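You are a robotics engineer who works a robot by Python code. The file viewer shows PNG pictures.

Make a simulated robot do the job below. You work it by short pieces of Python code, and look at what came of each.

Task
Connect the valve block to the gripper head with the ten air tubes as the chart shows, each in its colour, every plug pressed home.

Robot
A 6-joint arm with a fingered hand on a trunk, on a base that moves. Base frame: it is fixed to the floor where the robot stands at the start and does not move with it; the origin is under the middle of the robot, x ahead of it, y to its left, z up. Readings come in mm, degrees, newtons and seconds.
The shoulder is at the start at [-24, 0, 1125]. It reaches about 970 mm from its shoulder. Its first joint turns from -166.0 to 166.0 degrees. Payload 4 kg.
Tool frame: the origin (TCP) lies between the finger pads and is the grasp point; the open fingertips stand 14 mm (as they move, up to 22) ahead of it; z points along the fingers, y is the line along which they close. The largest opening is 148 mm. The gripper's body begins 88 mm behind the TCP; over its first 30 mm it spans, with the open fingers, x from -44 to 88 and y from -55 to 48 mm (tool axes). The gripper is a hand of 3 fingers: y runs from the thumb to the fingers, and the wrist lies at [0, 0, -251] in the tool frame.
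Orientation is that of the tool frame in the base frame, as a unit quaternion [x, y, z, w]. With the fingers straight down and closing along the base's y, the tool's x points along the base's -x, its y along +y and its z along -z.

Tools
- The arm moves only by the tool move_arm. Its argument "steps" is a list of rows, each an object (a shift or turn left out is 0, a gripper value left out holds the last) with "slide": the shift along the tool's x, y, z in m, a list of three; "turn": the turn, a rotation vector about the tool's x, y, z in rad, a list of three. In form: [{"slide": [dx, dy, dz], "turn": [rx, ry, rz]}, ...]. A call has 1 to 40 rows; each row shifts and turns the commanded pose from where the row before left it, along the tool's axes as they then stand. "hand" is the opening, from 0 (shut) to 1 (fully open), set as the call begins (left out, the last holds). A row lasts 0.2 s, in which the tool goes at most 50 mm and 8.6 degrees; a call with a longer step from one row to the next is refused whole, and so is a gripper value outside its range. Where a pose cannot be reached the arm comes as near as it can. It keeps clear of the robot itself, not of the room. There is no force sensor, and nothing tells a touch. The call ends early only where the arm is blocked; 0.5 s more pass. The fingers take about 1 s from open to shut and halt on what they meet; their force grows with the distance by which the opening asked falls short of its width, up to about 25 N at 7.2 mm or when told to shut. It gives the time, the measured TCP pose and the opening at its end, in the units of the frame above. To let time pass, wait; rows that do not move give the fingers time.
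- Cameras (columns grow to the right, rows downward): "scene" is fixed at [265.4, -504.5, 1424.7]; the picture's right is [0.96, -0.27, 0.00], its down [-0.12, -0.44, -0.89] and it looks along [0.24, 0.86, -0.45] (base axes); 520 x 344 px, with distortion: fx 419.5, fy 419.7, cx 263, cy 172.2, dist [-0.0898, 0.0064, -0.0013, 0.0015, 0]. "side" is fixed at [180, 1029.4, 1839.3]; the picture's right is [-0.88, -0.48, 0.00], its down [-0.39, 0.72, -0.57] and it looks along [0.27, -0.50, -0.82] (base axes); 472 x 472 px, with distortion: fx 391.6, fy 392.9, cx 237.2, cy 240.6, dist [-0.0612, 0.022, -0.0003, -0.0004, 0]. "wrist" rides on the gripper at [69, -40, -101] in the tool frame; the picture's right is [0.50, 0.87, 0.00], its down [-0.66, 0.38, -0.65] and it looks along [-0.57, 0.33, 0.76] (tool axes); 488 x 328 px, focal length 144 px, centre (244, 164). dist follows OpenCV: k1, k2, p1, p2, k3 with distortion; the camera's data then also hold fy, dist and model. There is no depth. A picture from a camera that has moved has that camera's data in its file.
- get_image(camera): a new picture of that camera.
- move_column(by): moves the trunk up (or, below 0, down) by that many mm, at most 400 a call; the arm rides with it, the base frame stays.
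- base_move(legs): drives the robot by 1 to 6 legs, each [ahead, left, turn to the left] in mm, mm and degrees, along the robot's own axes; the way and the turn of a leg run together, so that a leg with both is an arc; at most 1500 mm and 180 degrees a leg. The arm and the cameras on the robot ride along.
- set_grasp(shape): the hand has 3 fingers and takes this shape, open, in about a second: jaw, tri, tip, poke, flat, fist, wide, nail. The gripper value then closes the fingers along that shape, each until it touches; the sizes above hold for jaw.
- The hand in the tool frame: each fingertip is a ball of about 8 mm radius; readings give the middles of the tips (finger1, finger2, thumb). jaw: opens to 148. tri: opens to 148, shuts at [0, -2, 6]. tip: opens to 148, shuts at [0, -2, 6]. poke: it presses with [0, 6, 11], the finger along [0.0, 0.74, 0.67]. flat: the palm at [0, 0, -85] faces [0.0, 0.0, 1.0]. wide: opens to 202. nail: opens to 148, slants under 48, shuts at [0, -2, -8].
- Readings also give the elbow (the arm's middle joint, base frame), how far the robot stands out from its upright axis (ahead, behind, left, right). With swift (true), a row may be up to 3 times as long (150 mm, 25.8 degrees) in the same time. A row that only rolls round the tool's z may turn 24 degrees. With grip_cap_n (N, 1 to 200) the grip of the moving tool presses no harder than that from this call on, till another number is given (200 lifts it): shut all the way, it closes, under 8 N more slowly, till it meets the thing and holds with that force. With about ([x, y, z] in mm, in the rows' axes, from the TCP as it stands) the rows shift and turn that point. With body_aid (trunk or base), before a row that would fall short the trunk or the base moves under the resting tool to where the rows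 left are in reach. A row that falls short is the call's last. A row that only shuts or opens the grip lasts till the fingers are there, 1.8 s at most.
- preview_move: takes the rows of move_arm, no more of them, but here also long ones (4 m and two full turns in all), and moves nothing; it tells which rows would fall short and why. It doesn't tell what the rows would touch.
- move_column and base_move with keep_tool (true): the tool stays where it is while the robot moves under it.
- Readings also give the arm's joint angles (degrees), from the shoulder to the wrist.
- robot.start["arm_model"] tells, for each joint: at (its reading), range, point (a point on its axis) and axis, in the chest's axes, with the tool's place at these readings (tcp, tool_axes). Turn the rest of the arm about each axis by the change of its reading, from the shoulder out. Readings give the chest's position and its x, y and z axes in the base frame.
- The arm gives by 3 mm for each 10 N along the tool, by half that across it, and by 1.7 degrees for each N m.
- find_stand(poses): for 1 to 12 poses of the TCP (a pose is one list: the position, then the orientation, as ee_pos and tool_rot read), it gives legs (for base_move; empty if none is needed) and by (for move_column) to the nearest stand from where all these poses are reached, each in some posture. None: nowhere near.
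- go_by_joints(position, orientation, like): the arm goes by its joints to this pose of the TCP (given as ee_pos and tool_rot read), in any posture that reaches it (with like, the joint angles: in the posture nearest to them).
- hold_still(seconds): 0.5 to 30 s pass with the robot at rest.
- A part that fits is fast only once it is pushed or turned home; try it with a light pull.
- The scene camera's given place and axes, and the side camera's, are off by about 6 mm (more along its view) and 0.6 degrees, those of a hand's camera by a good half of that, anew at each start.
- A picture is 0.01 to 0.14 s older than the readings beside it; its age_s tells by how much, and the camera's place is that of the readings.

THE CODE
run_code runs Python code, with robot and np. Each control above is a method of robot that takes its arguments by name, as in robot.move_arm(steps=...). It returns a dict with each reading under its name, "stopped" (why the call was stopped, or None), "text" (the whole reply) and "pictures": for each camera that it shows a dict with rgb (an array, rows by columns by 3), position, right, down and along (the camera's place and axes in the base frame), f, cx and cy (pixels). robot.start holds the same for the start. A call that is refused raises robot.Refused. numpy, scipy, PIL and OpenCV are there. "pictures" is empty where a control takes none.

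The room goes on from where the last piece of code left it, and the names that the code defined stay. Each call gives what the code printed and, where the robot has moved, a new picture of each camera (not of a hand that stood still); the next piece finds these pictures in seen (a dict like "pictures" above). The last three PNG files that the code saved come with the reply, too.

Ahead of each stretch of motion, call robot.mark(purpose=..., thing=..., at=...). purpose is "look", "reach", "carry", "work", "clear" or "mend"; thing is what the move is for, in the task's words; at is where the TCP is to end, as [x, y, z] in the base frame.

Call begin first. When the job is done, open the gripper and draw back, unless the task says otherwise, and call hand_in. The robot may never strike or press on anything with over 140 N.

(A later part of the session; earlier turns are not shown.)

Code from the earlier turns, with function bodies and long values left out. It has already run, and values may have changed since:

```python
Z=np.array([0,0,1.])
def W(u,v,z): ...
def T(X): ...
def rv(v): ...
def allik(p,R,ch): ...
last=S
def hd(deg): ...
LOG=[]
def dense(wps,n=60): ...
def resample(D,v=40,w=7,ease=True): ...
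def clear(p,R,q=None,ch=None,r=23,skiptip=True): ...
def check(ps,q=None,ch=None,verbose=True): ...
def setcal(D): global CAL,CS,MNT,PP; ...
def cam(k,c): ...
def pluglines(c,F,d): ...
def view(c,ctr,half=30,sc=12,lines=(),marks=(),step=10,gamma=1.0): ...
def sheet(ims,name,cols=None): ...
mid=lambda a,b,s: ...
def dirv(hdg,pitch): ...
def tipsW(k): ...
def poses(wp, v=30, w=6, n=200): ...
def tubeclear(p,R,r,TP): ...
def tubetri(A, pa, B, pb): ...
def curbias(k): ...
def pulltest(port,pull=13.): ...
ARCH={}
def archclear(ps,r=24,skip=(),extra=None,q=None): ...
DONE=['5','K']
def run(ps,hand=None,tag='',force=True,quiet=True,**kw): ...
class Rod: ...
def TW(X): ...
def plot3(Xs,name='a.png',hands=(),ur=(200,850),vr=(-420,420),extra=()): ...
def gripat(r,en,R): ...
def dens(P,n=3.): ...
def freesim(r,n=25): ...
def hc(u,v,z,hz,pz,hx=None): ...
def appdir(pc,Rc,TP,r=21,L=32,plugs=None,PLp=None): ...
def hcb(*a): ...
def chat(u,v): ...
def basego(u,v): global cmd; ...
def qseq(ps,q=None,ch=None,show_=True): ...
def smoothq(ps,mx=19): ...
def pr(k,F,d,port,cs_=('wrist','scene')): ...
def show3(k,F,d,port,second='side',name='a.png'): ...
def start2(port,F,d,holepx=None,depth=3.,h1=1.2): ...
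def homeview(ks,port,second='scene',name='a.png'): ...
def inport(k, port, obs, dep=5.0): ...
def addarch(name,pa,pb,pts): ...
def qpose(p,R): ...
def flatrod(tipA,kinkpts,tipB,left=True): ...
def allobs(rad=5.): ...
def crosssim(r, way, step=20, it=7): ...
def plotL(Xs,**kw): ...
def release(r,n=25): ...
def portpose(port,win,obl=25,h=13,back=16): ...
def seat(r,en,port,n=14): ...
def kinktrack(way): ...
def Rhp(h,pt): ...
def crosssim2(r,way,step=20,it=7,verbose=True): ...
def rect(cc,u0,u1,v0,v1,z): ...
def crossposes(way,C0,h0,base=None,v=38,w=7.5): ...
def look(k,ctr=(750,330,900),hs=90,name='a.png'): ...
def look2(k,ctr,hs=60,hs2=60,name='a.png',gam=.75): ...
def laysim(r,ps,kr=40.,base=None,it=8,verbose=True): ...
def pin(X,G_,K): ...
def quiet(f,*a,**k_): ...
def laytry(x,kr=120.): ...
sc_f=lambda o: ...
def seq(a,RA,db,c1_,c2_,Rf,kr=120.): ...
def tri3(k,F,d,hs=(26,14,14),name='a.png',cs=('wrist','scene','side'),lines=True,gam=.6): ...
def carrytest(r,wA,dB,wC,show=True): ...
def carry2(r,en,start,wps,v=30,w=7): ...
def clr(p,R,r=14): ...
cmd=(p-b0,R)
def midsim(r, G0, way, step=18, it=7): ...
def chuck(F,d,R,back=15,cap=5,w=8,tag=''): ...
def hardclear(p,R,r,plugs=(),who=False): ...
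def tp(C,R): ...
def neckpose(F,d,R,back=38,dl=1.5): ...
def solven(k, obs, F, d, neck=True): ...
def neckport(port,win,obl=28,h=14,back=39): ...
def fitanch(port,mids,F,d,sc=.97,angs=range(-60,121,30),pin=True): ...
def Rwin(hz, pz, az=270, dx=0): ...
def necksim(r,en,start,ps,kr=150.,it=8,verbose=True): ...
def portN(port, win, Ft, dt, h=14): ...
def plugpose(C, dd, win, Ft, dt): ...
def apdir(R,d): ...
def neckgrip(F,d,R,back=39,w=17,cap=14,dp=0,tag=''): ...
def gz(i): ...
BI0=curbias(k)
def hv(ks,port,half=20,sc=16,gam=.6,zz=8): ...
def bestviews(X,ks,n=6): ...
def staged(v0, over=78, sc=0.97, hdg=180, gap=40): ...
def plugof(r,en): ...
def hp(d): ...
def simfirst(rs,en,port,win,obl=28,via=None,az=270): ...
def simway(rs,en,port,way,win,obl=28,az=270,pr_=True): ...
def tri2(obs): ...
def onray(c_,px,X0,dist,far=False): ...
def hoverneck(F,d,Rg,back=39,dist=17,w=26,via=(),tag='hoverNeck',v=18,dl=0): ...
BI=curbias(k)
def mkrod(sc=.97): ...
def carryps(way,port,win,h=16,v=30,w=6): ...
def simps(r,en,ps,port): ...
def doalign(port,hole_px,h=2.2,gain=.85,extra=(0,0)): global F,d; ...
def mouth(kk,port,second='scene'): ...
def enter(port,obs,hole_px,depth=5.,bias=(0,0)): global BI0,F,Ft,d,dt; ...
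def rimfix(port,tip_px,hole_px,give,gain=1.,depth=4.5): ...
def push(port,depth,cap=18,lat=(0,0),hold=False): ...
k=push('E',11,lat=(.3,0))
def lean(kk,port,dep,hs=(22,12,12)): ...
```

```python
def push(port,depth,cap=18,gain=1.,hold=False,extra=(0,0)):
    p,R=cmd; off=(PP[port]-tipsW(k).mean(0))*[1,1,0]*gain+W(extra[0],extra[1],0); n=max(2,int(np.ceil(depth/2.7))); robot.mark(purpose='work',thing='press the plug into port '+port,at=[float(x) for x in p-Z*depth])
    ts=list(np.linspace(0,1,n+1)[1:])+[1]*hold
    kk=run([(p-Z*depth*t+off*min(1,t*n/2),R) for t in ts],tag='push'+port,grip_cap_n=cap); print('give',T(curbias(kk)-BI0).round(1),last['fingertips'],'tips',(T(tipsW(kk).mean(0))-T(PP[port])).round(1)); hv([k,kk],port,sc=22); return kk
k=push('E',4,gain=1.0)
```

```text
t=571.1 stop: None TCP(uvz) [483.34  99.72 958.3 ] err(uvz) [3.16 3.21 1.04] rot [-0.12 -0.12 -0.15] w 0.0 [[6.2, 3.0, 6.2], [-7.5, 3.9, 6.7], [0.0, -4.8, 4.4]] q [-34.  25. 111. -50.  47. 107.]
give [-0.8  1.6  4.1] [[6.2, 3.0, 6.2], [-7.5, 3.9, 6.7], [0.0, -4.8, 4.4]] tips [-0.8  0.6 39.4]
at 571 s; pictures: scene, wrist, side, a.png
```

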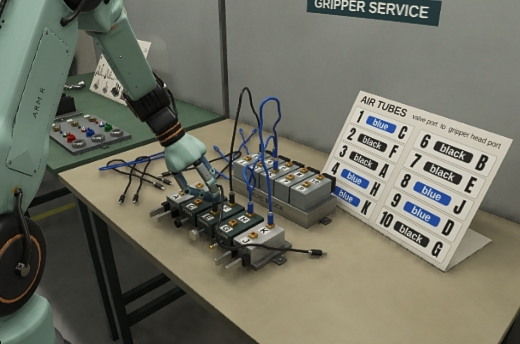

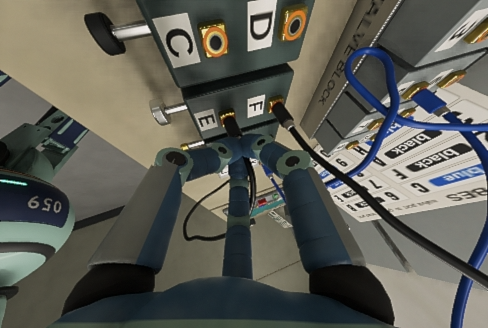

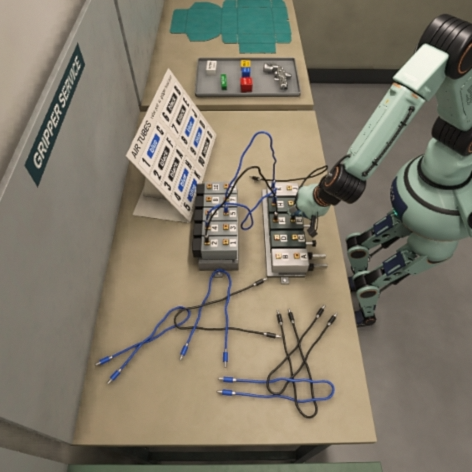

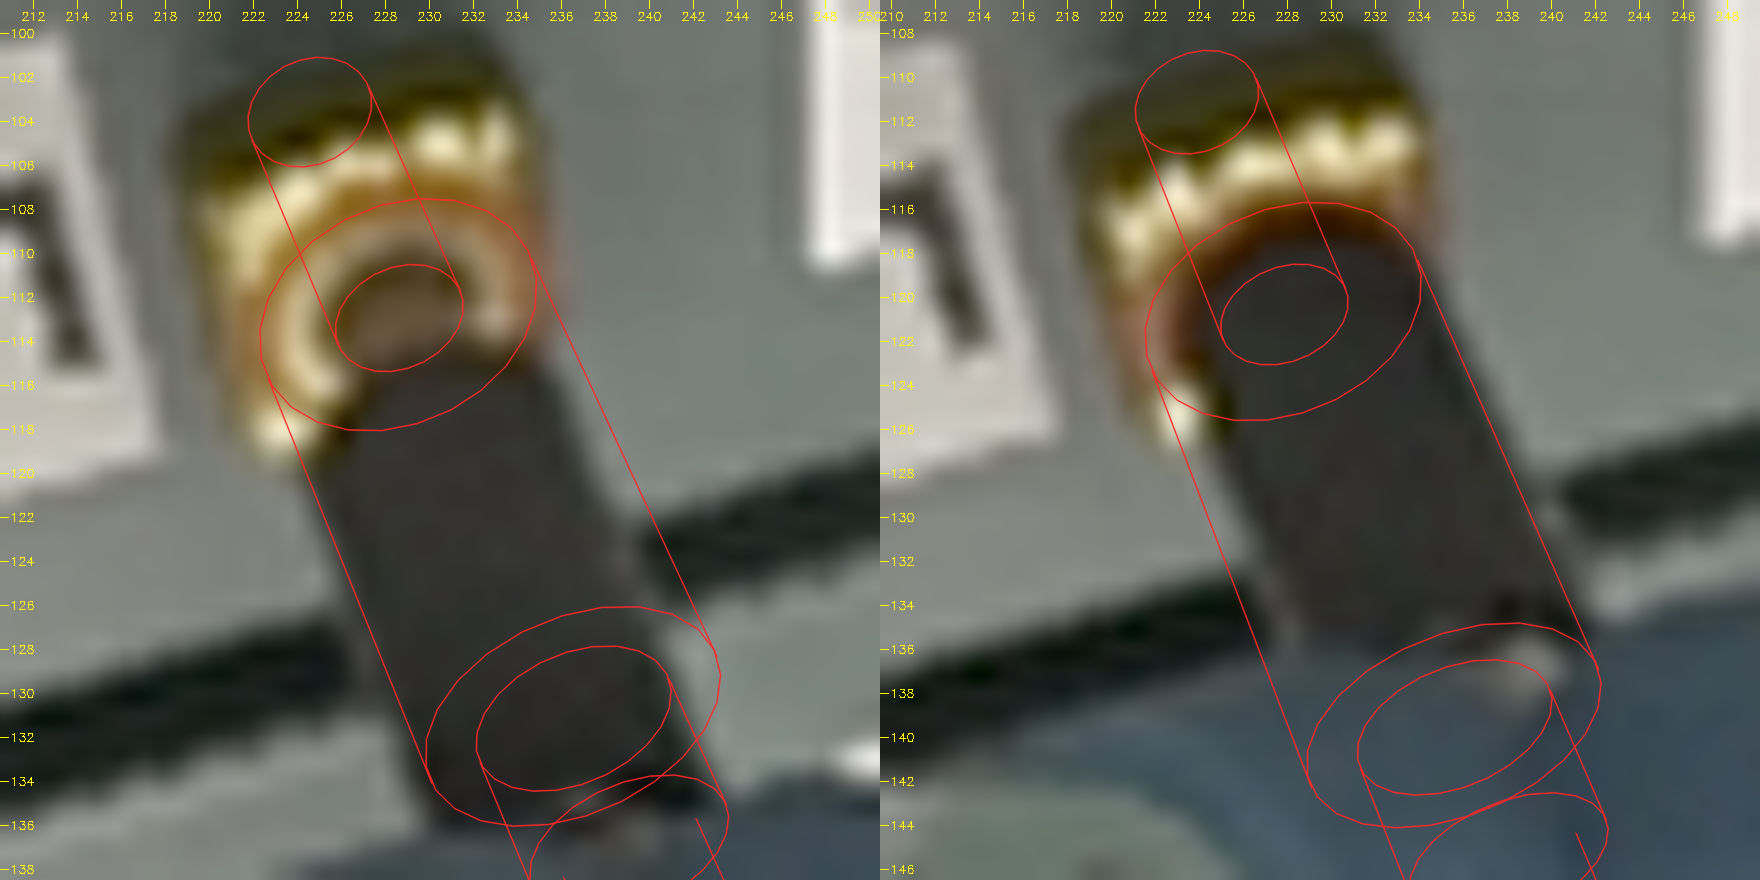

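```python
k=push('E',6,gain=.5,hold=True)
```

```text
t=572.0 stop: None TCP(uvz) [483.81  98.31 955.5 ] err(uvz) [3.24 2.11 4.24] rot [ 0.04 -0.31 -0.08] w 0.0 [[6.5, 4.4, 6.4], [-7.5, 3.9, 6.7], [0.0, -4.8, 4.4]] q [-34.  25. 111. -50.  47. 107.]
give [-1.   1.5  8.6] [[6.5, 4.4, 6.4], [-7.5, 3.9, 6.7], [0.0, -4.8, 4.4]] tips [-0.1  0.1 38. ]
at 572 s; pictures: scene, wrist, side, a.png
```

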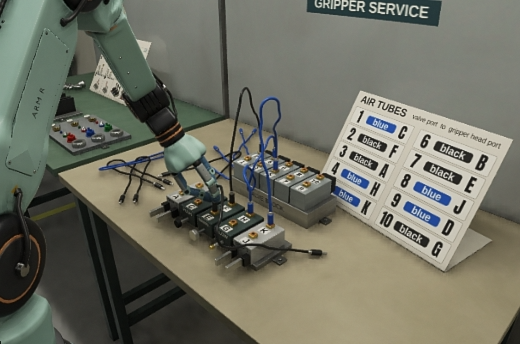

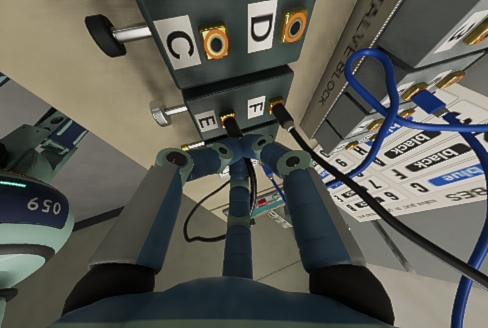

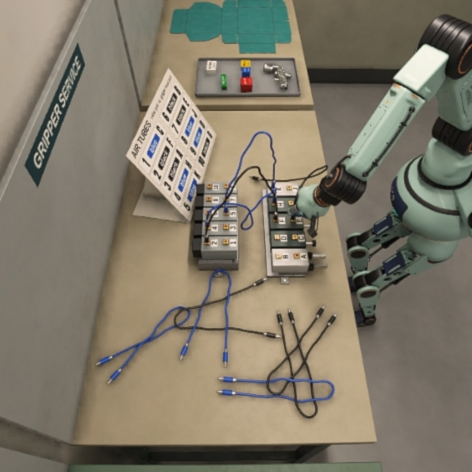

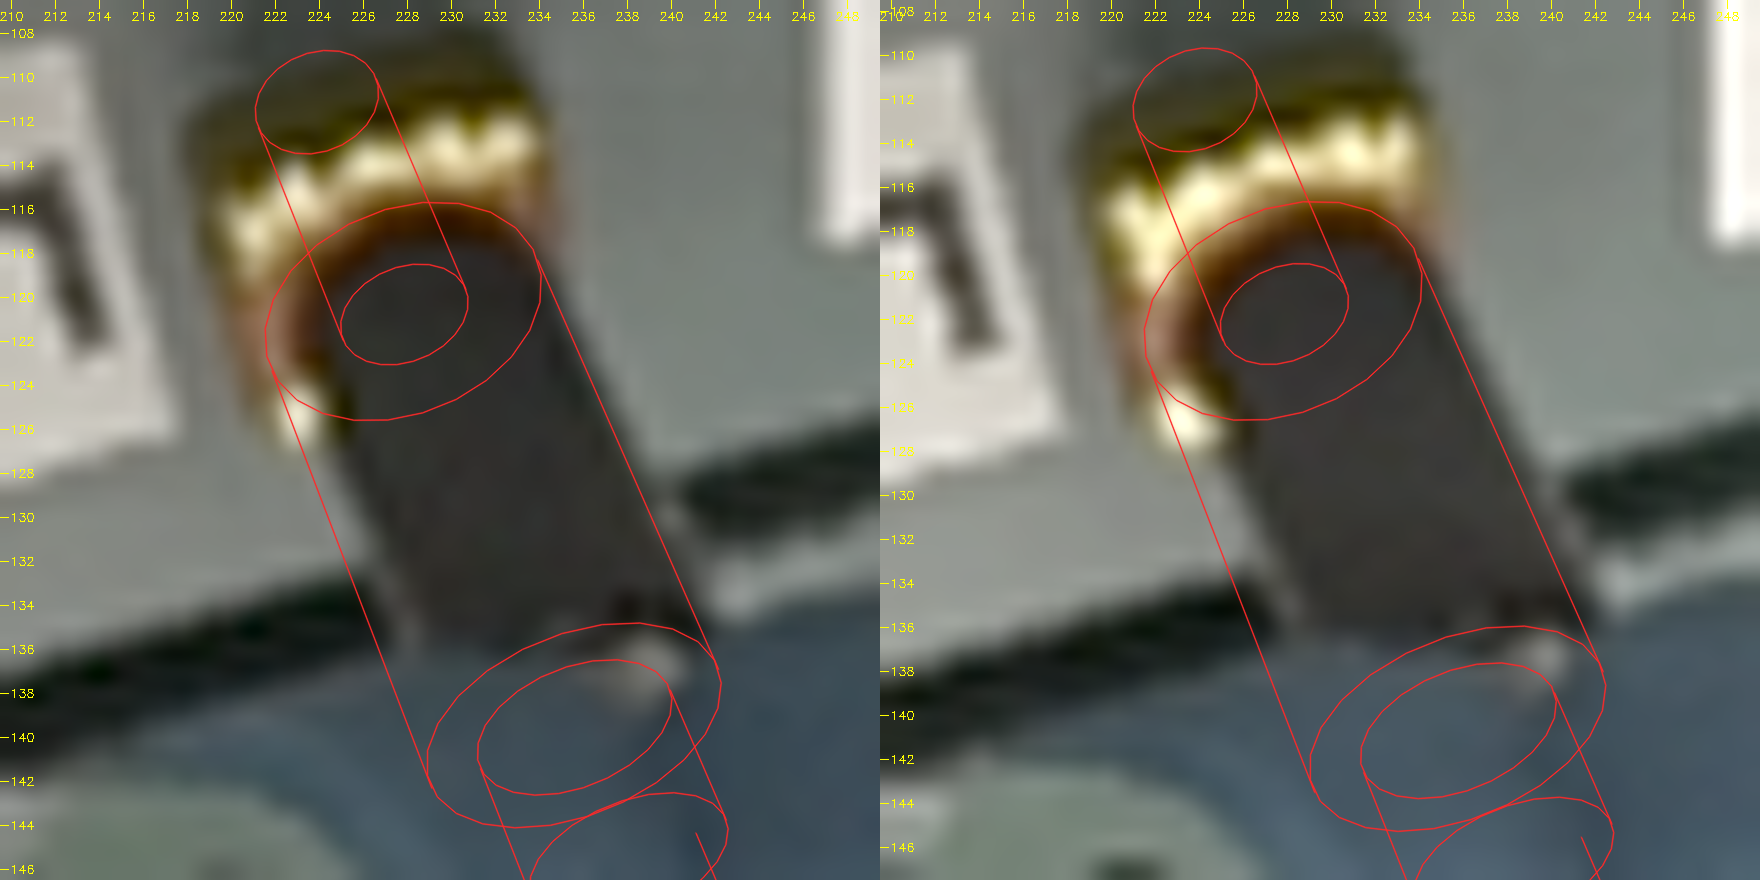

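```python
def pullrelax(port,pull,relax=3.5):
    k1=k; k2=pulltest(port,pull); p,R=cmd; k3=run([(p-Z*relax,R)],tag='relax'+port); print('give',T(curbias(k3)-BI0).round(1)); hv([k1,k2,k3],port); return k3
k=pullrelax('E',14.5)
look2(k,(470,-110,930),55,70,'b.png')
```

```text
t=573.3 stop: None TCP(uvz) [484.76  97.77 961.3 ] err(uvz) [ 4.2   1.57 -4.46] rot [-0.09  0.23 -0.21] w 0.0 [[7.4, 2.6, 7.2], [-7.6, 2.0, 7.5], [0.0, -6.4, 6.0]] q [-33.  24. 111. -49.  47. 106.]
pull give [-0.1  0.1 -0.7]
t=574.0 stop: None TCP(uvz) [484.69  98.05 960.6 ] err(uvz) [ 4.12  1.85 -1.66] rot [-0.06  0.12 -0.19] w 0.0 [[8.2, 2.7, 8.1], [-8.1, 2.8, 7.8], [0.0, -6.4, 6.0]] q [-33.  25. 111. -49.  47. 106.]
give [-0.1  0.4  1.4]
at 574 s; pictures: scene, wrist, side, a.png, b.png
```

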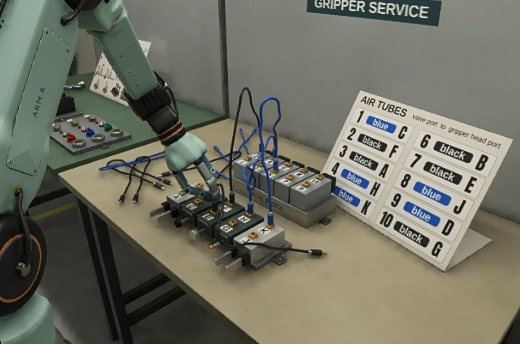

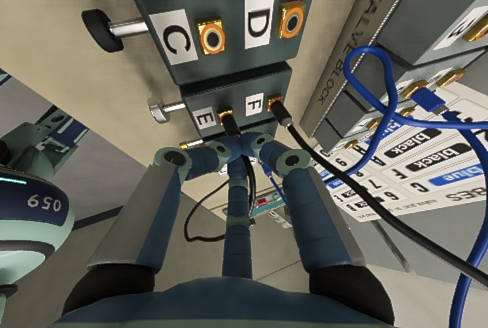

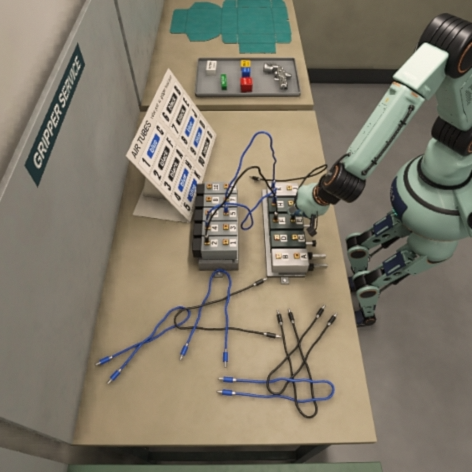

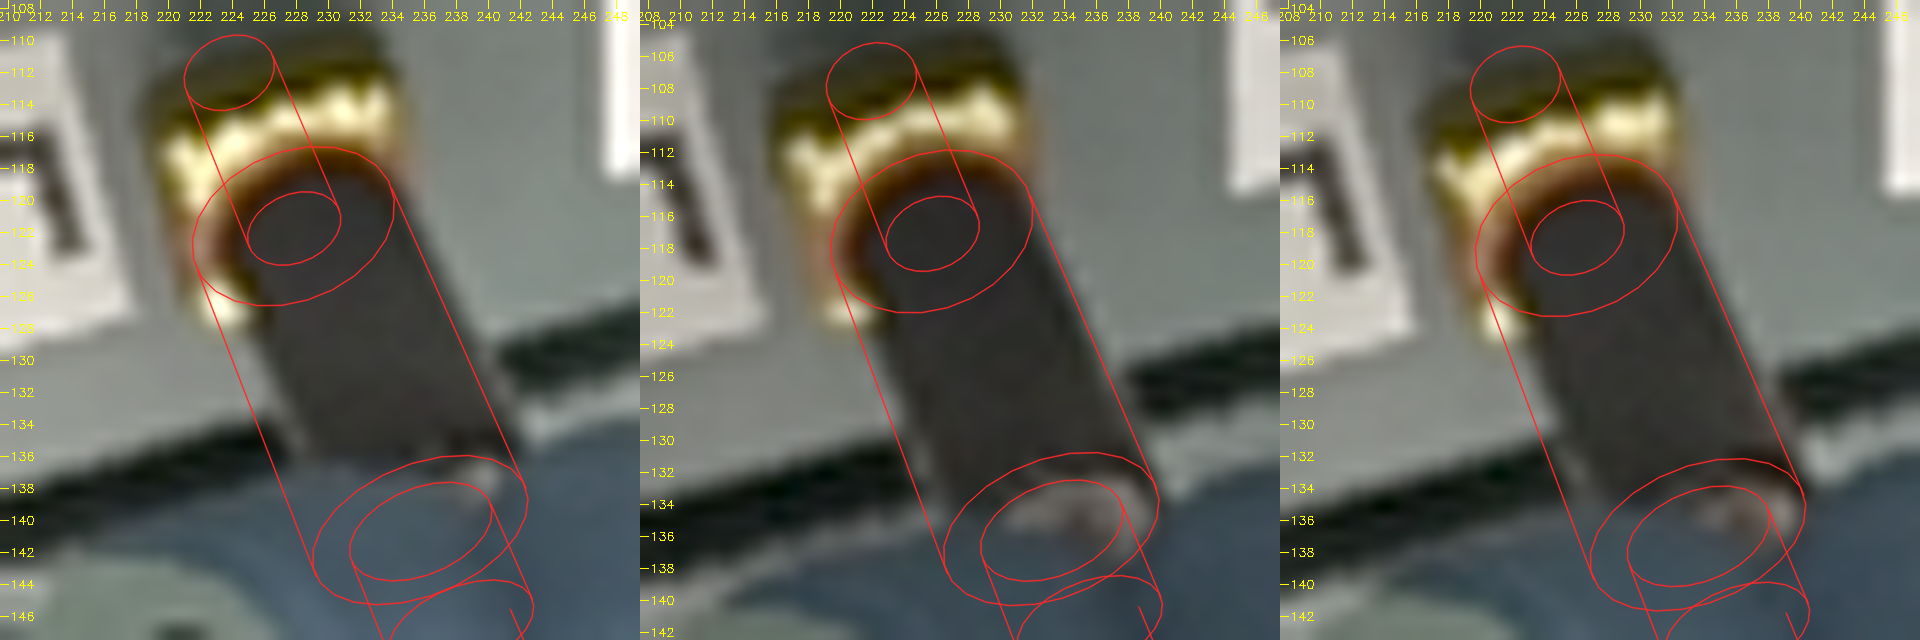

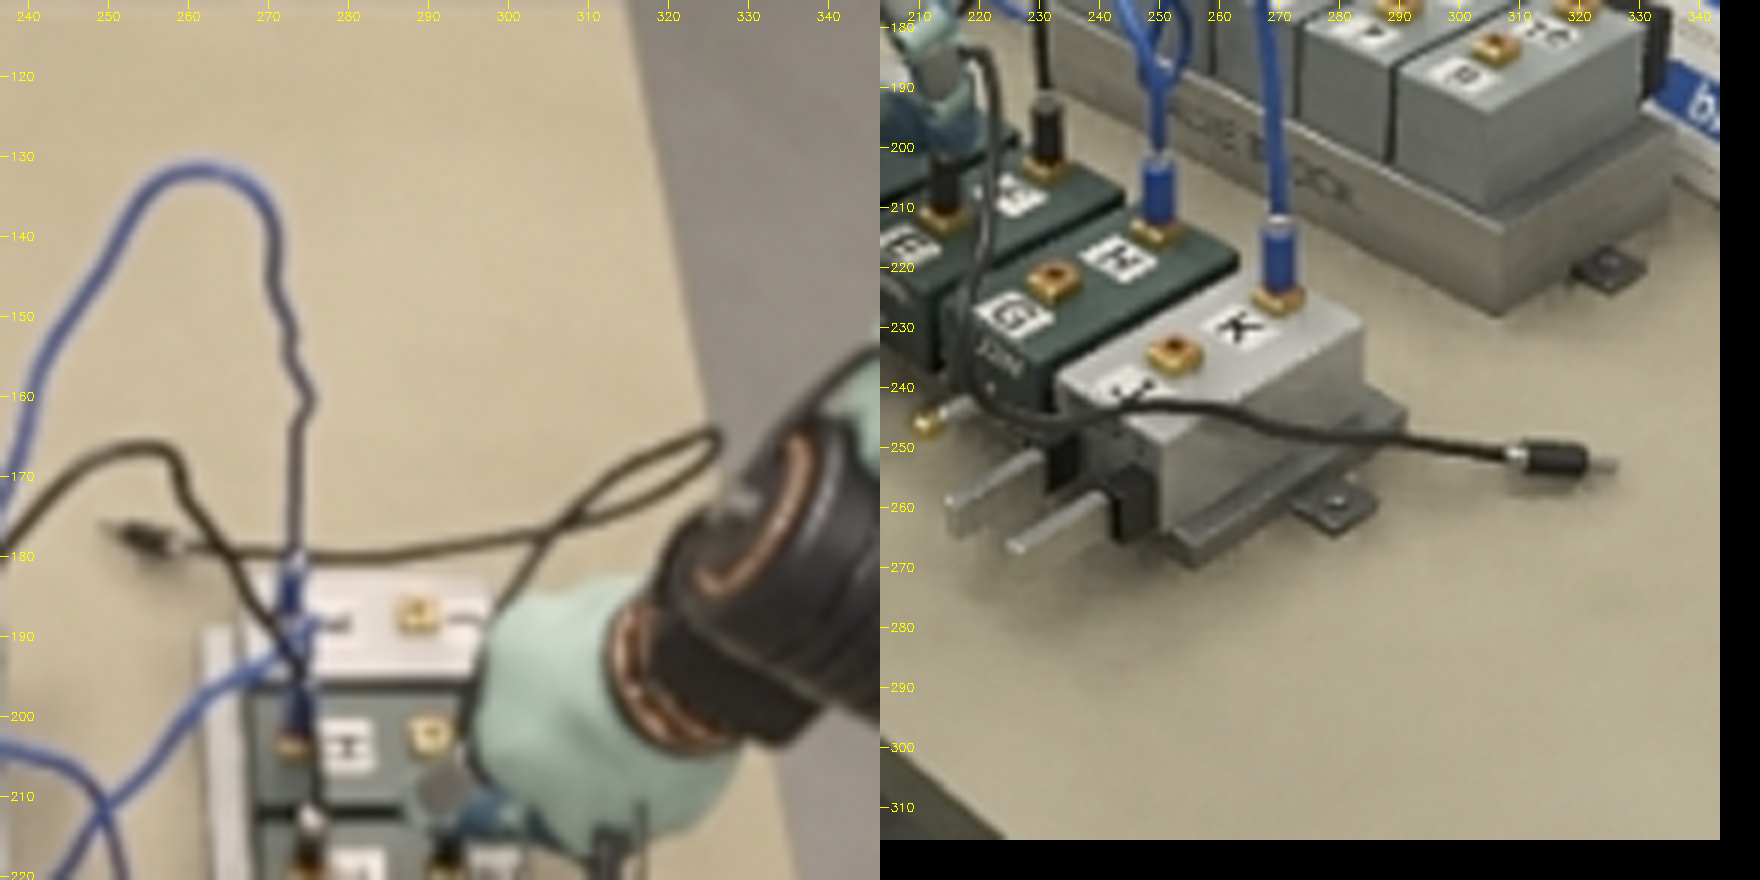

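```python
robot.mark(purpose='clear',thing='let go of the plug in port E',at=[float(x) for x in cmd[0]+Z*60])
k=run([cmd]*2,hand=30/148,tag='open'); DONE.append('E')
cs_,cd_=cam(k,'scene'),cam(k,'side')
sheet([view(cs_,(310,250),22,20,step=5),view(cd_,(258,178),22,20,step=5)],'a.png',2)
look2(k,(470,-60,950),55,70,'b.png')
```

```text
t=575.1 stop: None TCP(uvz) [485.77  97.32 958.8 ] err(uvz) [ 5.21  1.12 -3.46] rot [-0.06  0.12 -0.19] w 30.5 [[19.7, 12.1, 5.4], [-20.2, 11.7, 6.9], [0.1, -23.3, 6.4]] q [-33.  25. 111. -49.  47. 106.]
at 575 s; pictures: scene, wrist, side, a.png, b.png
```

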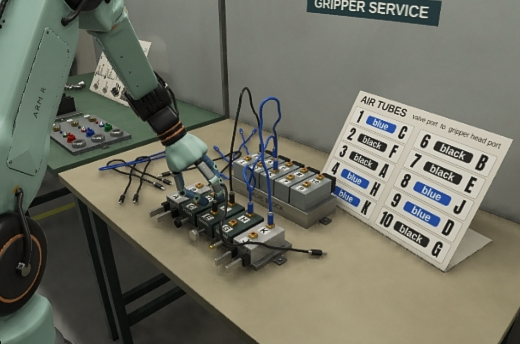

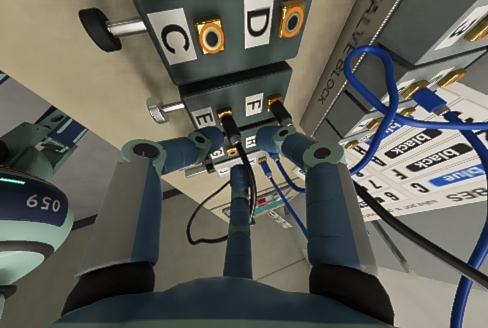

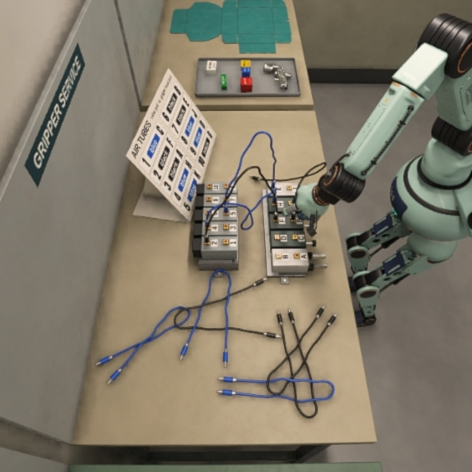

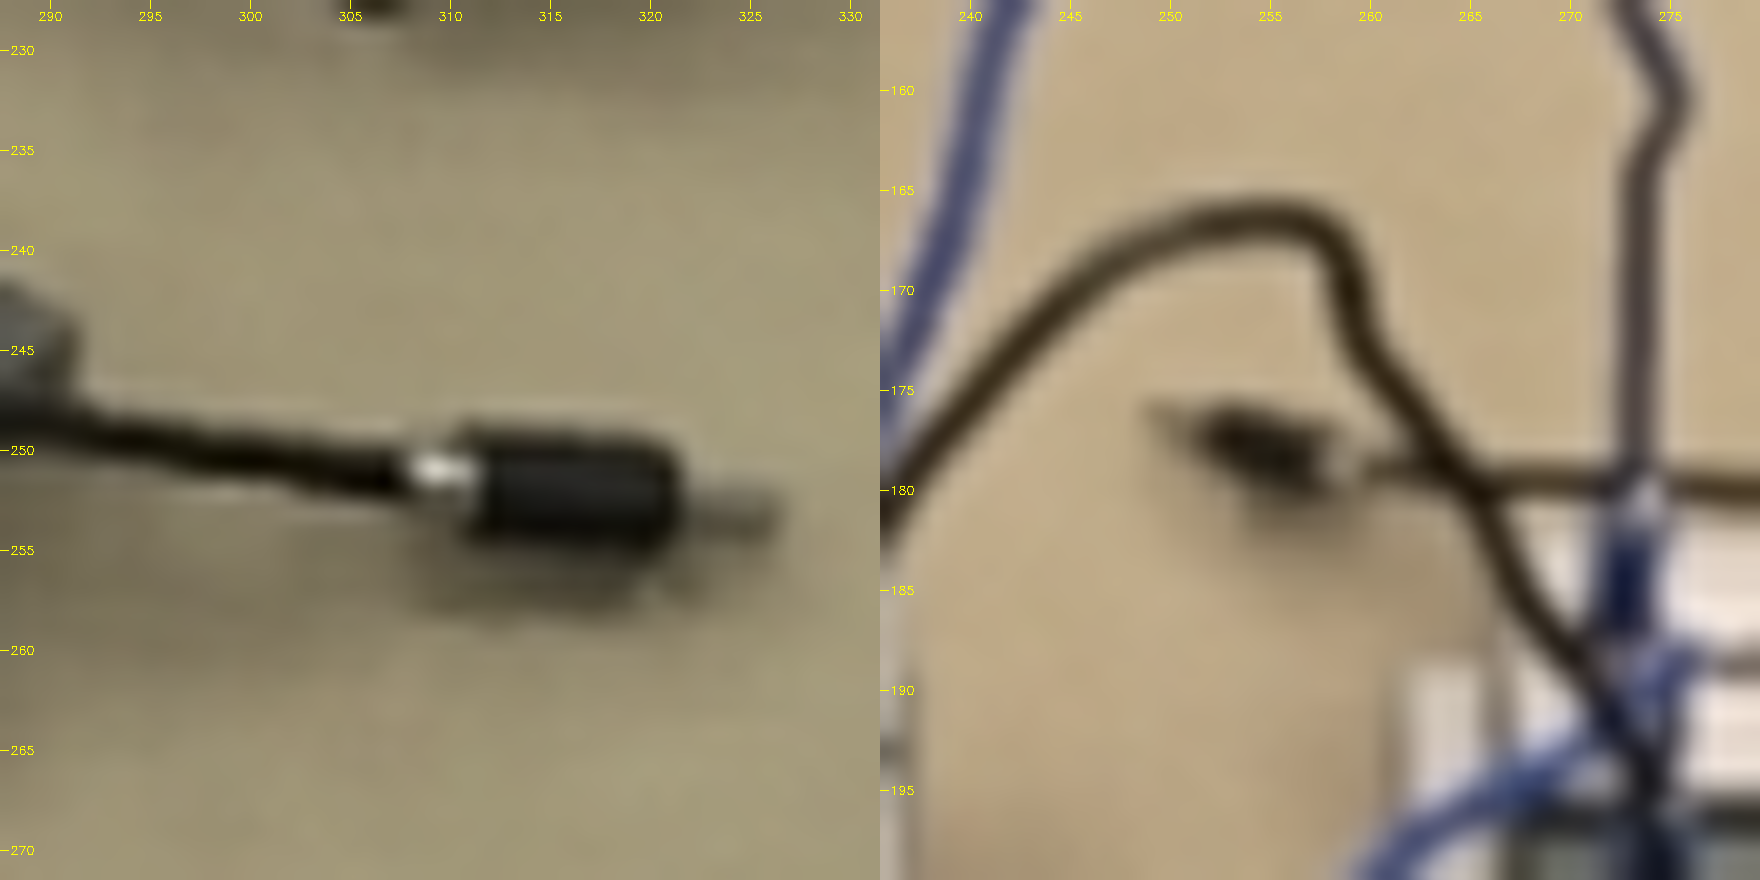

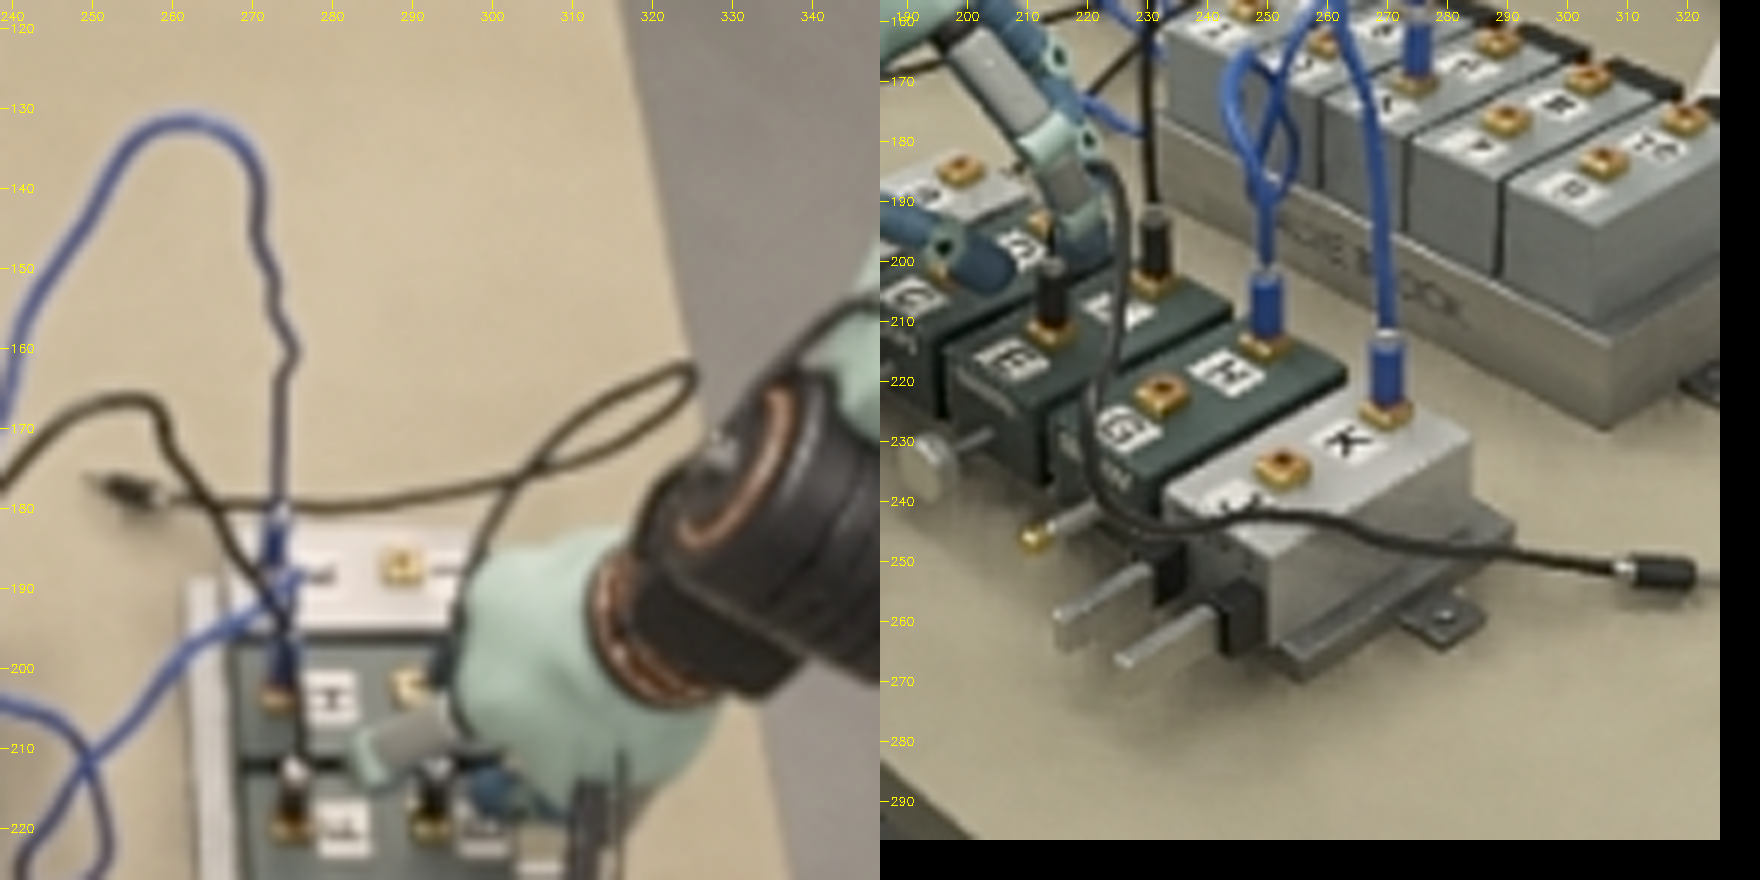

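```python
a=tri2([(cs_,(326.5,253.3)),(cd_,(249,175.9))]); b=tri2([(cs_,(309.3,251.6)),(cd_,(258.4,178.6))]); d=(a-b)/np.linalg.norm(a-b); F=(a+b)/2+d*6.9; print(T(F),hp(d),np.linalg.norm(a-b))
Xt=tubetri(cs_,[(300,250.6),(288,248.6),(270,246.5),(250,242.3),(235,245)],cd_,[(260,178.9),(270,179.6),(282,180),(295,178.3),(306,175.5),(316,172),(323,167.5),(325.5,163.5)])
h_,p_=hp(d)
for pz in (-50,-56,-62,-68):
    R=Rwin(h_,pz,270); print(pz,[(hardclear(neckpose(F,d,R,back=bk,dl=0)[0],R,16.5,DONE,True),hardclear(neckpose(F,d,R,back=bk,dl=0)[0],R,8,DONE).round(1)) for bk in (39,43)],archclear([neckpose(F,d,R,back=40,dl=0)],16))
```

```text
[ 607.6 -138.8  852.4] [[0.3, -0.2], [0.2, 0.2]]
[ 576.  -116.1  862.3] [[0.5, -0.3], [0.3, 0.2]]
[ 597.24 -131.37  855.67] (324, -14) 40.197046346383146
(300, 250.6) [ 554. -106.  871.] 0.1
(288, 248.6) [530. -93. 882.] 0.1
(270, 246.5) [492. -77. 900.] 0.1
(250, 242.3) [449. -63. 925.] 0.0
(235, 245) [409. -65. 941.] 0.1
-50 [((-11.4, 'head', 'f1.13'), np.float64(-11.4)), ((-11.5, 'head', 'f1.12'), np.float64(-11.5))] [-3]
-56 [((-11.4, 'head', 'f1.13'), np.float64(-11.4)), ((-11.5, 'head', 'f1.12'), np.float64(-11.5))] [-2]
-62 [((-9.3, 'head', 'f1.13'), np.float64(-9.7)), ((-11.4, 'head', 'f1.13'), np.float64(-11.4))] [0]
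-68 [((-6.0, 'head', 'f1.13'), np.float64(-6.2)), ((-8.6, 'head', 'f1.13'), np.float64(-8.6))] [4]
at 575 s; pictures: none, as the robot has not moved
```

```python
def Rneck(d,hz,pz,az=270):
    z=dirv(hz,pz); w_=d-(d@z)*z; w_/=np.linalg.norm(w_); y=-w_; R=np.stack([np.cross(y,z),y,z],1); return R@rv(Z*np.radians(270-az))
def necksearch(F,d,tube,back=43,minc=1.5,n=8,az=270):
    h_,p_=hp(d); o=[]; TP=dens(np.vstack([F-60*d]+list(tube)),4)
    for dh in range(-60,61,10):
        for pz in range(-40,-91,-4):
            R=Rneck(d,h_+dh,pz,az); p,_=neckpose(F,d,R,back=back,dl=0); ob=np.degrees(np.arccos(d@R[:,2]))
            if ob<24: continue
            c=hardclear(p,R,16.5,DONE,True)
            if c[0]>minc: o.append((round(ob),(h_+dh)%360,pz,c,round(tubeclear(p,R,16.5,TP[6:])),round(tubeclear(p,R,16.5,np.vstack(list(ARCH.values()))))))
    for x in sorted(o)[:n]: print(x)
necksearch(F,d,Xt,n=14)
```

```text
(67, 14, -76, (1.6, 'head', 'f1.11'), 3, 23)
(67, 24, -72, (2.4, 'table', 'f0.0'), 4, 25)
(69, 14, -80, (2.5, 'head', 'f1.11'), 3, 24)
(69, 24, -76, (3.5, 'table', 'f0.0'), 3, 25)
(70, 304, -84, (2.8, 'head', 'f1.12'), 2, 21)
(70, 314, -84, (2.5, 'head', 'f1.12'), 2, 22)
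(70, 324, -84, (2.4, 'head', 'f1.12'), 2, 22)
(70, 334, -84, (2.4, 'head', 'f1.11'), 2, 22)
(70, 344, -84, (2.5, 'head', 'f1.11'), 2, 22)
(71, 4, -84, (3.2, 'head', 'f1.11'), 2, 24)
(71, 24, -80, (3.9, 'head', 'f1.11'), 3, 25)
(71, 284, -84, (3.0, 'rail', 'f1.6'), 2, 21)
(71, 294, -84, (3.2, 'head', 'f1.12'), 2, 21)
(71, 354, -84, (2.7, 'head', 'f1.11'), 2, 23)
at 575 s; pictures: none, as the robot has not moved
```

```python
X1=tubetri(cs_,[(224,186),(226,196),(224,212),(221,228),(224,240)],cd_,[(294,200),(296,190),(300,181),(306,174),(312,168),(320,163),(324.5,162.5),(325.5,164),(323,167.5)])
mids=[tuple(T(x)) for x in list(X1[1:])+list(Xt[::-1][:4])]
def fit2(port,mids,F,d,EI,angs,mp=.068,w=2.3e-4):
    P0=T(PP[port]); Pt=np.array([P0-[0,0,14],P0+[0,0,31],P0+[-3,-8,75]]+[list(m) for m in mids]+[T(F-31*d),T(F+14*d)],float); best=None; tipT=T(F+14*d)
    def pinf(X,G_,K): G_[-1]+=.05*(X[-1]-tipT); K[-1]+=.05*np.eye(3)
    for a in angs:
        r=Rod(EI=EI,mp=mp,w=w); r.L=r.L.copy(); r.L[1:-1]*=.97; r.obs=allobs(); n=np.array([np.cos(np.radians(a)),np.sin(np.radians(a)),0.]); L=r.setcurve(Pt,n)
        r.ends={0:(P0+[0,0,14],np.stack([n,np.cross(Z,n),Z],1),5000.)}
        for _ in range(16): r.relax(8,extra=pinf)
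        e=np.linalg.norm(dens(r.X())[None]-Pt[3:-1,None],axis=2).min(1); print(EI,a,e.round().astype(int),round(L),hp(plugof(r,1)[1]))
        if best is None or e.mean()<best[0]: best=(e.mean(),r,a)
    return best
B=[fit2('E',mids,F,d,EI,(-200,-165,-130,-95)) for EI in (600,750,900)]
```

```text
(224, 186) [ 473.   39. 1004.] 0.1
(226, 196) [ 444.   -2. 1008.] 0.1
(224, 212) [ 406.  -40. 1005.] 0.1
(221, 228) [381. -61. 991.] 0.1
(224, 240) [375. -76. 975.] 0.1
600 -200 [21 26 20 15 28 28 22 18  8] 587 (330, -5)
600 -165 [24 30 26 24 33 31 24 19  9] 587 (330, -4)
600 -130 [27 36 34 34 37 33 25 20  9] 587 (330, -4)
600 -95 [29 42 43 44 40 36 26 20  9] 587 (330, -4)
750 -200 [ 1 14 14  9  6  2  3  3  3] 587 (328, -15)
750 -165 [7 6 6 6 4 6 5 5 3] 587 (328, -14)
750 -130 [11  9  4 11  6  8  5  5  3] 587 (329, -13)
750 -95 [14 15 13 16  7  9  5  5  4] 587 (330, -13)
900 -200 [23 39 34 42 43 29 21 13  8] 587 (328, -24)
900 -165 [17 34 25 30 34 23 17 11  8] 587 (329, -23)
900 -130 [15 27 23 26 32 22 17 11  8] 587 (329, -23)
900 -95 [14 22 23 25 33 24 19 12  9] 587 (330, -24)
at 575 s; pictures: none, as the robot has not moved
```

```python
def mkrod(sc=.97):
    r=Rod(EI=750,mp=.068,w=2.3e-4); r.L=r.L.copy(); r.L[1:-1]*=sc; return r
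r0=B[1][1]
def dragtip(r,way,step=15):
    r=r.copy(); P=np.array([r.X()[-1]]+[list(w) for w in way],float); Q=dens(P,step)
    for q in list(Q)+[Q[-1]]*2:
        def pinf(X,G_,K): G_[-1]+=.05*(X[-1]-q); K[-1]+=.05*np.eye(3)
        r.relax(7,extra=pinf)
    for _ in range(18): r.relax(8)
    F_,d_=plugof(r,1); print(way[-1],'->',T(F_).round(),hp(d_),'kink',r.X()[14].round()); return r
out=[]
for tg in ((600,-200,853),(540,-230,853),(480,-200,853),(470,-150,853),(420,-170,853),(400,-120,853),(380,-220,853)):
    out.append(dragtip(r0,[(600,-160,880),(tg[0],tg[1],885),tg]))
plot3([r.X() for r in out],ur=(200,850),vr=(-400,400));
```

```text
(600, -200, 853) -> [ 566. -142.  856.] (321, -13) kink [352. -50. 970.]
(540, -230, 853) -> [ 521. -178.  856.] (306, -13) kink [338. -37. 972.]
(480, -200, 853) -> [ 471. -152.  856.] (300, -13) kink [305.  16. 968.]
(470, -150, 853) -> [ 463. -132.  857.] (301, -16) kink [298.  35. 976.]
(420, -170, 853) -> [ 418. -144.  856.] (288, -13) kink [291.  58. 967.]
(400, -120, 853) -> [ 398. -104.  856.] (285, -14) kink [288. 110. 968.]
(380, -220, 853) -> [ 386. -178.  856.] (277, -12) kink [295.  37. 970.]
at 575 s; pictures: a.png
```

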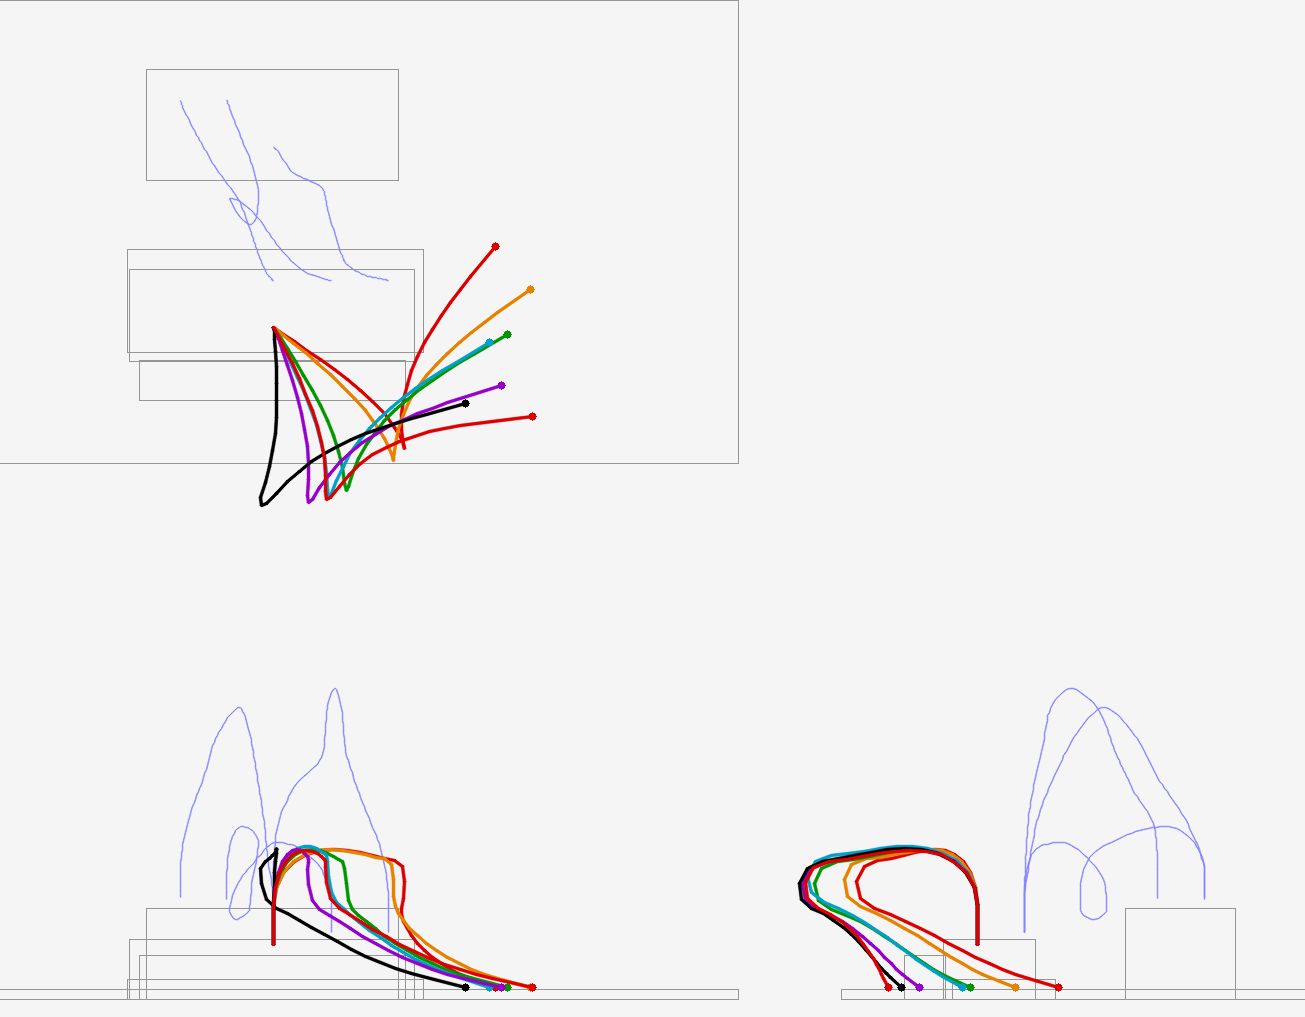

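```python
TB=TW(dens(r0.X(),4)); Bc=F-12*d
def cage(C,hz,pz,dd,az=30):
    R=Rneck(dd,hz,pz,az); return (C-6*R[:,2],R)
dA=d; dB=dirv(306,-13)
wA=cage(Bc+Z*5+hd(54)*3,325,-84,dA); wB=cage(W(555,-150,863.5),315,-72,dirv(315,-13)); wC=cage(W(515,-180,864),306,-64,dB)
FB=W(528,-181,856); Rg=Rneck(dB,306,-60,30); pg,_=neckpose(FB,dB,Rg,back=45,dl=-1)
print('grip',hardclear(pg,Rg,16.5,DONE,True))
p,R=cmd; z=R[:,2]
wp=[(p+BI-z*25+Z*12,R),(W(450,95,1040),R),(W(440,-10,1075),mid(R,wA[1],.35)),(W(505,-135,1030),mid(R,wA[1],.8)),(wA[0]+W(-8,-8,70),wA[1]),(wA[0]+Z*20,wA[1]),wA]
ps1=poses([(p_-BI,R_) for p_,R_ in wp],v=36,w=7)
ps2=resample(dense([(p_-BI,R_) for p_,R_ in (wA,wB,wC)]),14,4)
ps3=resample(dense([(p_-BI,R_) for p_,R_ in (wC,(wC[0]+hd(36)*6+Z*12,wC[1]),(pg+apdir(Rg,dB)*24,Rg))]),12,4)
ps=smoothq(ps1+ps2+ps3); print(len(ps1),len(ps2),len(ps3),len(ps)); check(ps); qseq(ps)
tp_=[(p_+BI,R_) for p_,R_ in ps]
print('hard',[int(hardclear(p_,R_,23,DONE)) for p_,R_ in tp_]); print('arch',archclear(tp_,23)); print('own',[int(tubeclear(p_,R_,23,TB)) for p_,R_ in tp_[:len(ps1)]])
```

```text
grip (2.7, 'table', 'f1.0')
18 9 7 34
rows 34 ik True margin -18 maxdq 14 min|j5| 19 clear 11 head:fing q [ -3.  26. 124. -78.  26. 190.]
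j3 [111, 112, 114, 116, 117, 118, 118, 118, 116, 113, 109, 104, 100, 96, 93, 93, 93, 93, 95, 99, 103, 107, 111, 114, 117, 118, 119, 118, 118, 119, 121, 122, 123, 124]
j4 [-48, -45, -43, -41, -37, -33, -29, -25, -21, -16, -11, -8, -5, -4, -3, -4, -4, -4, -6, -12, -19, -30, -41, -53, -64, -70, -72, -70, -66, -68, -71, -75, -77, -78]
j5 [49, 52, 55, 55, 55, 53, 52, 50, 48, 47, 46, 46, 45, 44, 42, 39, 37, 36, 34, 29, 25, 21, 20, 19, 19, 20, 20, 20, 21, 22, 23, 25, 25, 26]
j6 [105, 102, 100, 99, 98, 97, 95, 92, 89, 86, 85, 87, 89, 91, 92, 93, 94, 94, 97, 105, 114, 127, 141, 155, 168, 175, 178, 176, 173, 175, 180, 186, 189, 190]
hard [15, 45, 77, 99, 115, 131, 136, 130, 127, 118, 109, 88, 70, 61, 50, 33, 12, 3, 3, 2, 1, 1, 0, 0, 0, 0, 0, 4, 14, 20, 23, 20, 15, 13]
arch [26, 40, 60, 73, 78, 64, 61, 65, 39, 35, 54, 58, 46, 47, 50, 50, 46, 45, 44, 41, 41, 44, 48, 55, 63, 68, 70, 69, 65, 59, 51, 42, 35, 33]
own [-11, 8, 32, 44, 44, 43, 43, 45, 55, 70, 90, 103, 96, 78, 53, 21, 5, 1]
at 575 s; pictures: none, as the robot has not moved
```

```python
def fdt(az,obl=28,back=43):
    dt_=np.array([np.sin(np.radians(obl))*np.cos(np.radians(az)),np.sin(np.radians(obl))*np.sin(np.radians(az)),np.cos(np.radians(obl))]); return 6.5*Z+back*dt_,dt_
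def portopts(port,wins,base,azs=(270,30)):
    ch=chat(*base)
    for az in azs:
        Ft_,dt_=fdt(az)
        for win in wins:
            p,R=portN(port,win,Ft_,dt_,h=-14); qs=[q for q in allik(p,R,ch) if q[4]>0]
            cl={n:int(tubeclear(p,R,8,v)) for n,v in ARCH.items() if tubeclear(p,R,8,v)<15}
            print(az,win,qs[0].round().astype(int) if qs else None,hardclear(p,R,23,DONE,True),cl,'%d %s'%clear(p,R,qs[0] if qs else None,ch))
portopts('7',(90,115,140,165,190),(150,-120))
for base in ((38,-56),(38,-200),(100,-260),(150,-300),(150,-120),(0,-150)):
    print(base,[[q.round().astype(int).tolist() for q in allik(*neckpose(FB,dB,Rneck(dB,306,-60,az),back=45),chat(*base)) if q[4]>0] for az in (270,30)])
```

```text
270 90 [  -5   31   88   34   56 -105] (26.5, '7', 'f2.0') {} 47 valve:fing
270 115 [  -5   38   74   27   72 -121] (25.8, '7', 'f2.0') {} 47 valve:fing
270 140 [  -8   46   59   19   87 -136] (22.2, 'plug5', 'f1.0') {} 47 valve:fing
270 165 [ -11   54   44   11  100 -154] (22.0, 'plug5', 'f1.0') {'5K': 6} 47 valve:fing
270 190 [ -16   59   34    1  108 -174] (26.4, '7', 'f2.0') {'5K': -7} 47 valve:fing
30 90 [ -5  31  88  34  56 135] (26.5, '7', 'f0.0') {} 47 valve:fing
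30 115 [ -5  38  74  27  72 119] (25.8, '7', 'f0.0') {} 47 valve:fing
30 140 [ -8  46  59  19  87 104] (22.2, 'plug5', 'f2.0') {} 47 valve:fing
30 165 [-11  54  44  11 100  86] (22.0, 'plug5', 'f2.0') {'5K': 6} 47 valve:fing
30 190 [-16  59  34   1 108  66] (26.4, '7', 'f0.0') {'5K': -7} 47 valve:fing
(38, -56) [[[-2, 30, 122, -85, 25, -44]], [[-2, 30, 122, -85, 25, -164]]]
(38, -200) [[[-21, 33, 116, -67, 35, -45]], [[-21, 33, 116, -67, 35, -165]]]
(100, -260) [[[-32, 31, 122, -65, 38, -35]], [[-32, 31, 122, -65, 38, -155]]]
(150, -300) [[[-40, 31, 125, -63, 40, -29]], [[-40, 31, 125, -63, 40, -149]]]
(150, -120) [[[-15, 24, 141, -97, 30, -16]], [[-15, 24, 141, -97, 30, -136]]]
(0, -150) [[[-13, 34, 112, -67, 32, -53]], [[-13, 34, 112, -67, 32, -173]]]
at 575 s; pictures: none, as the robot has not moved
```

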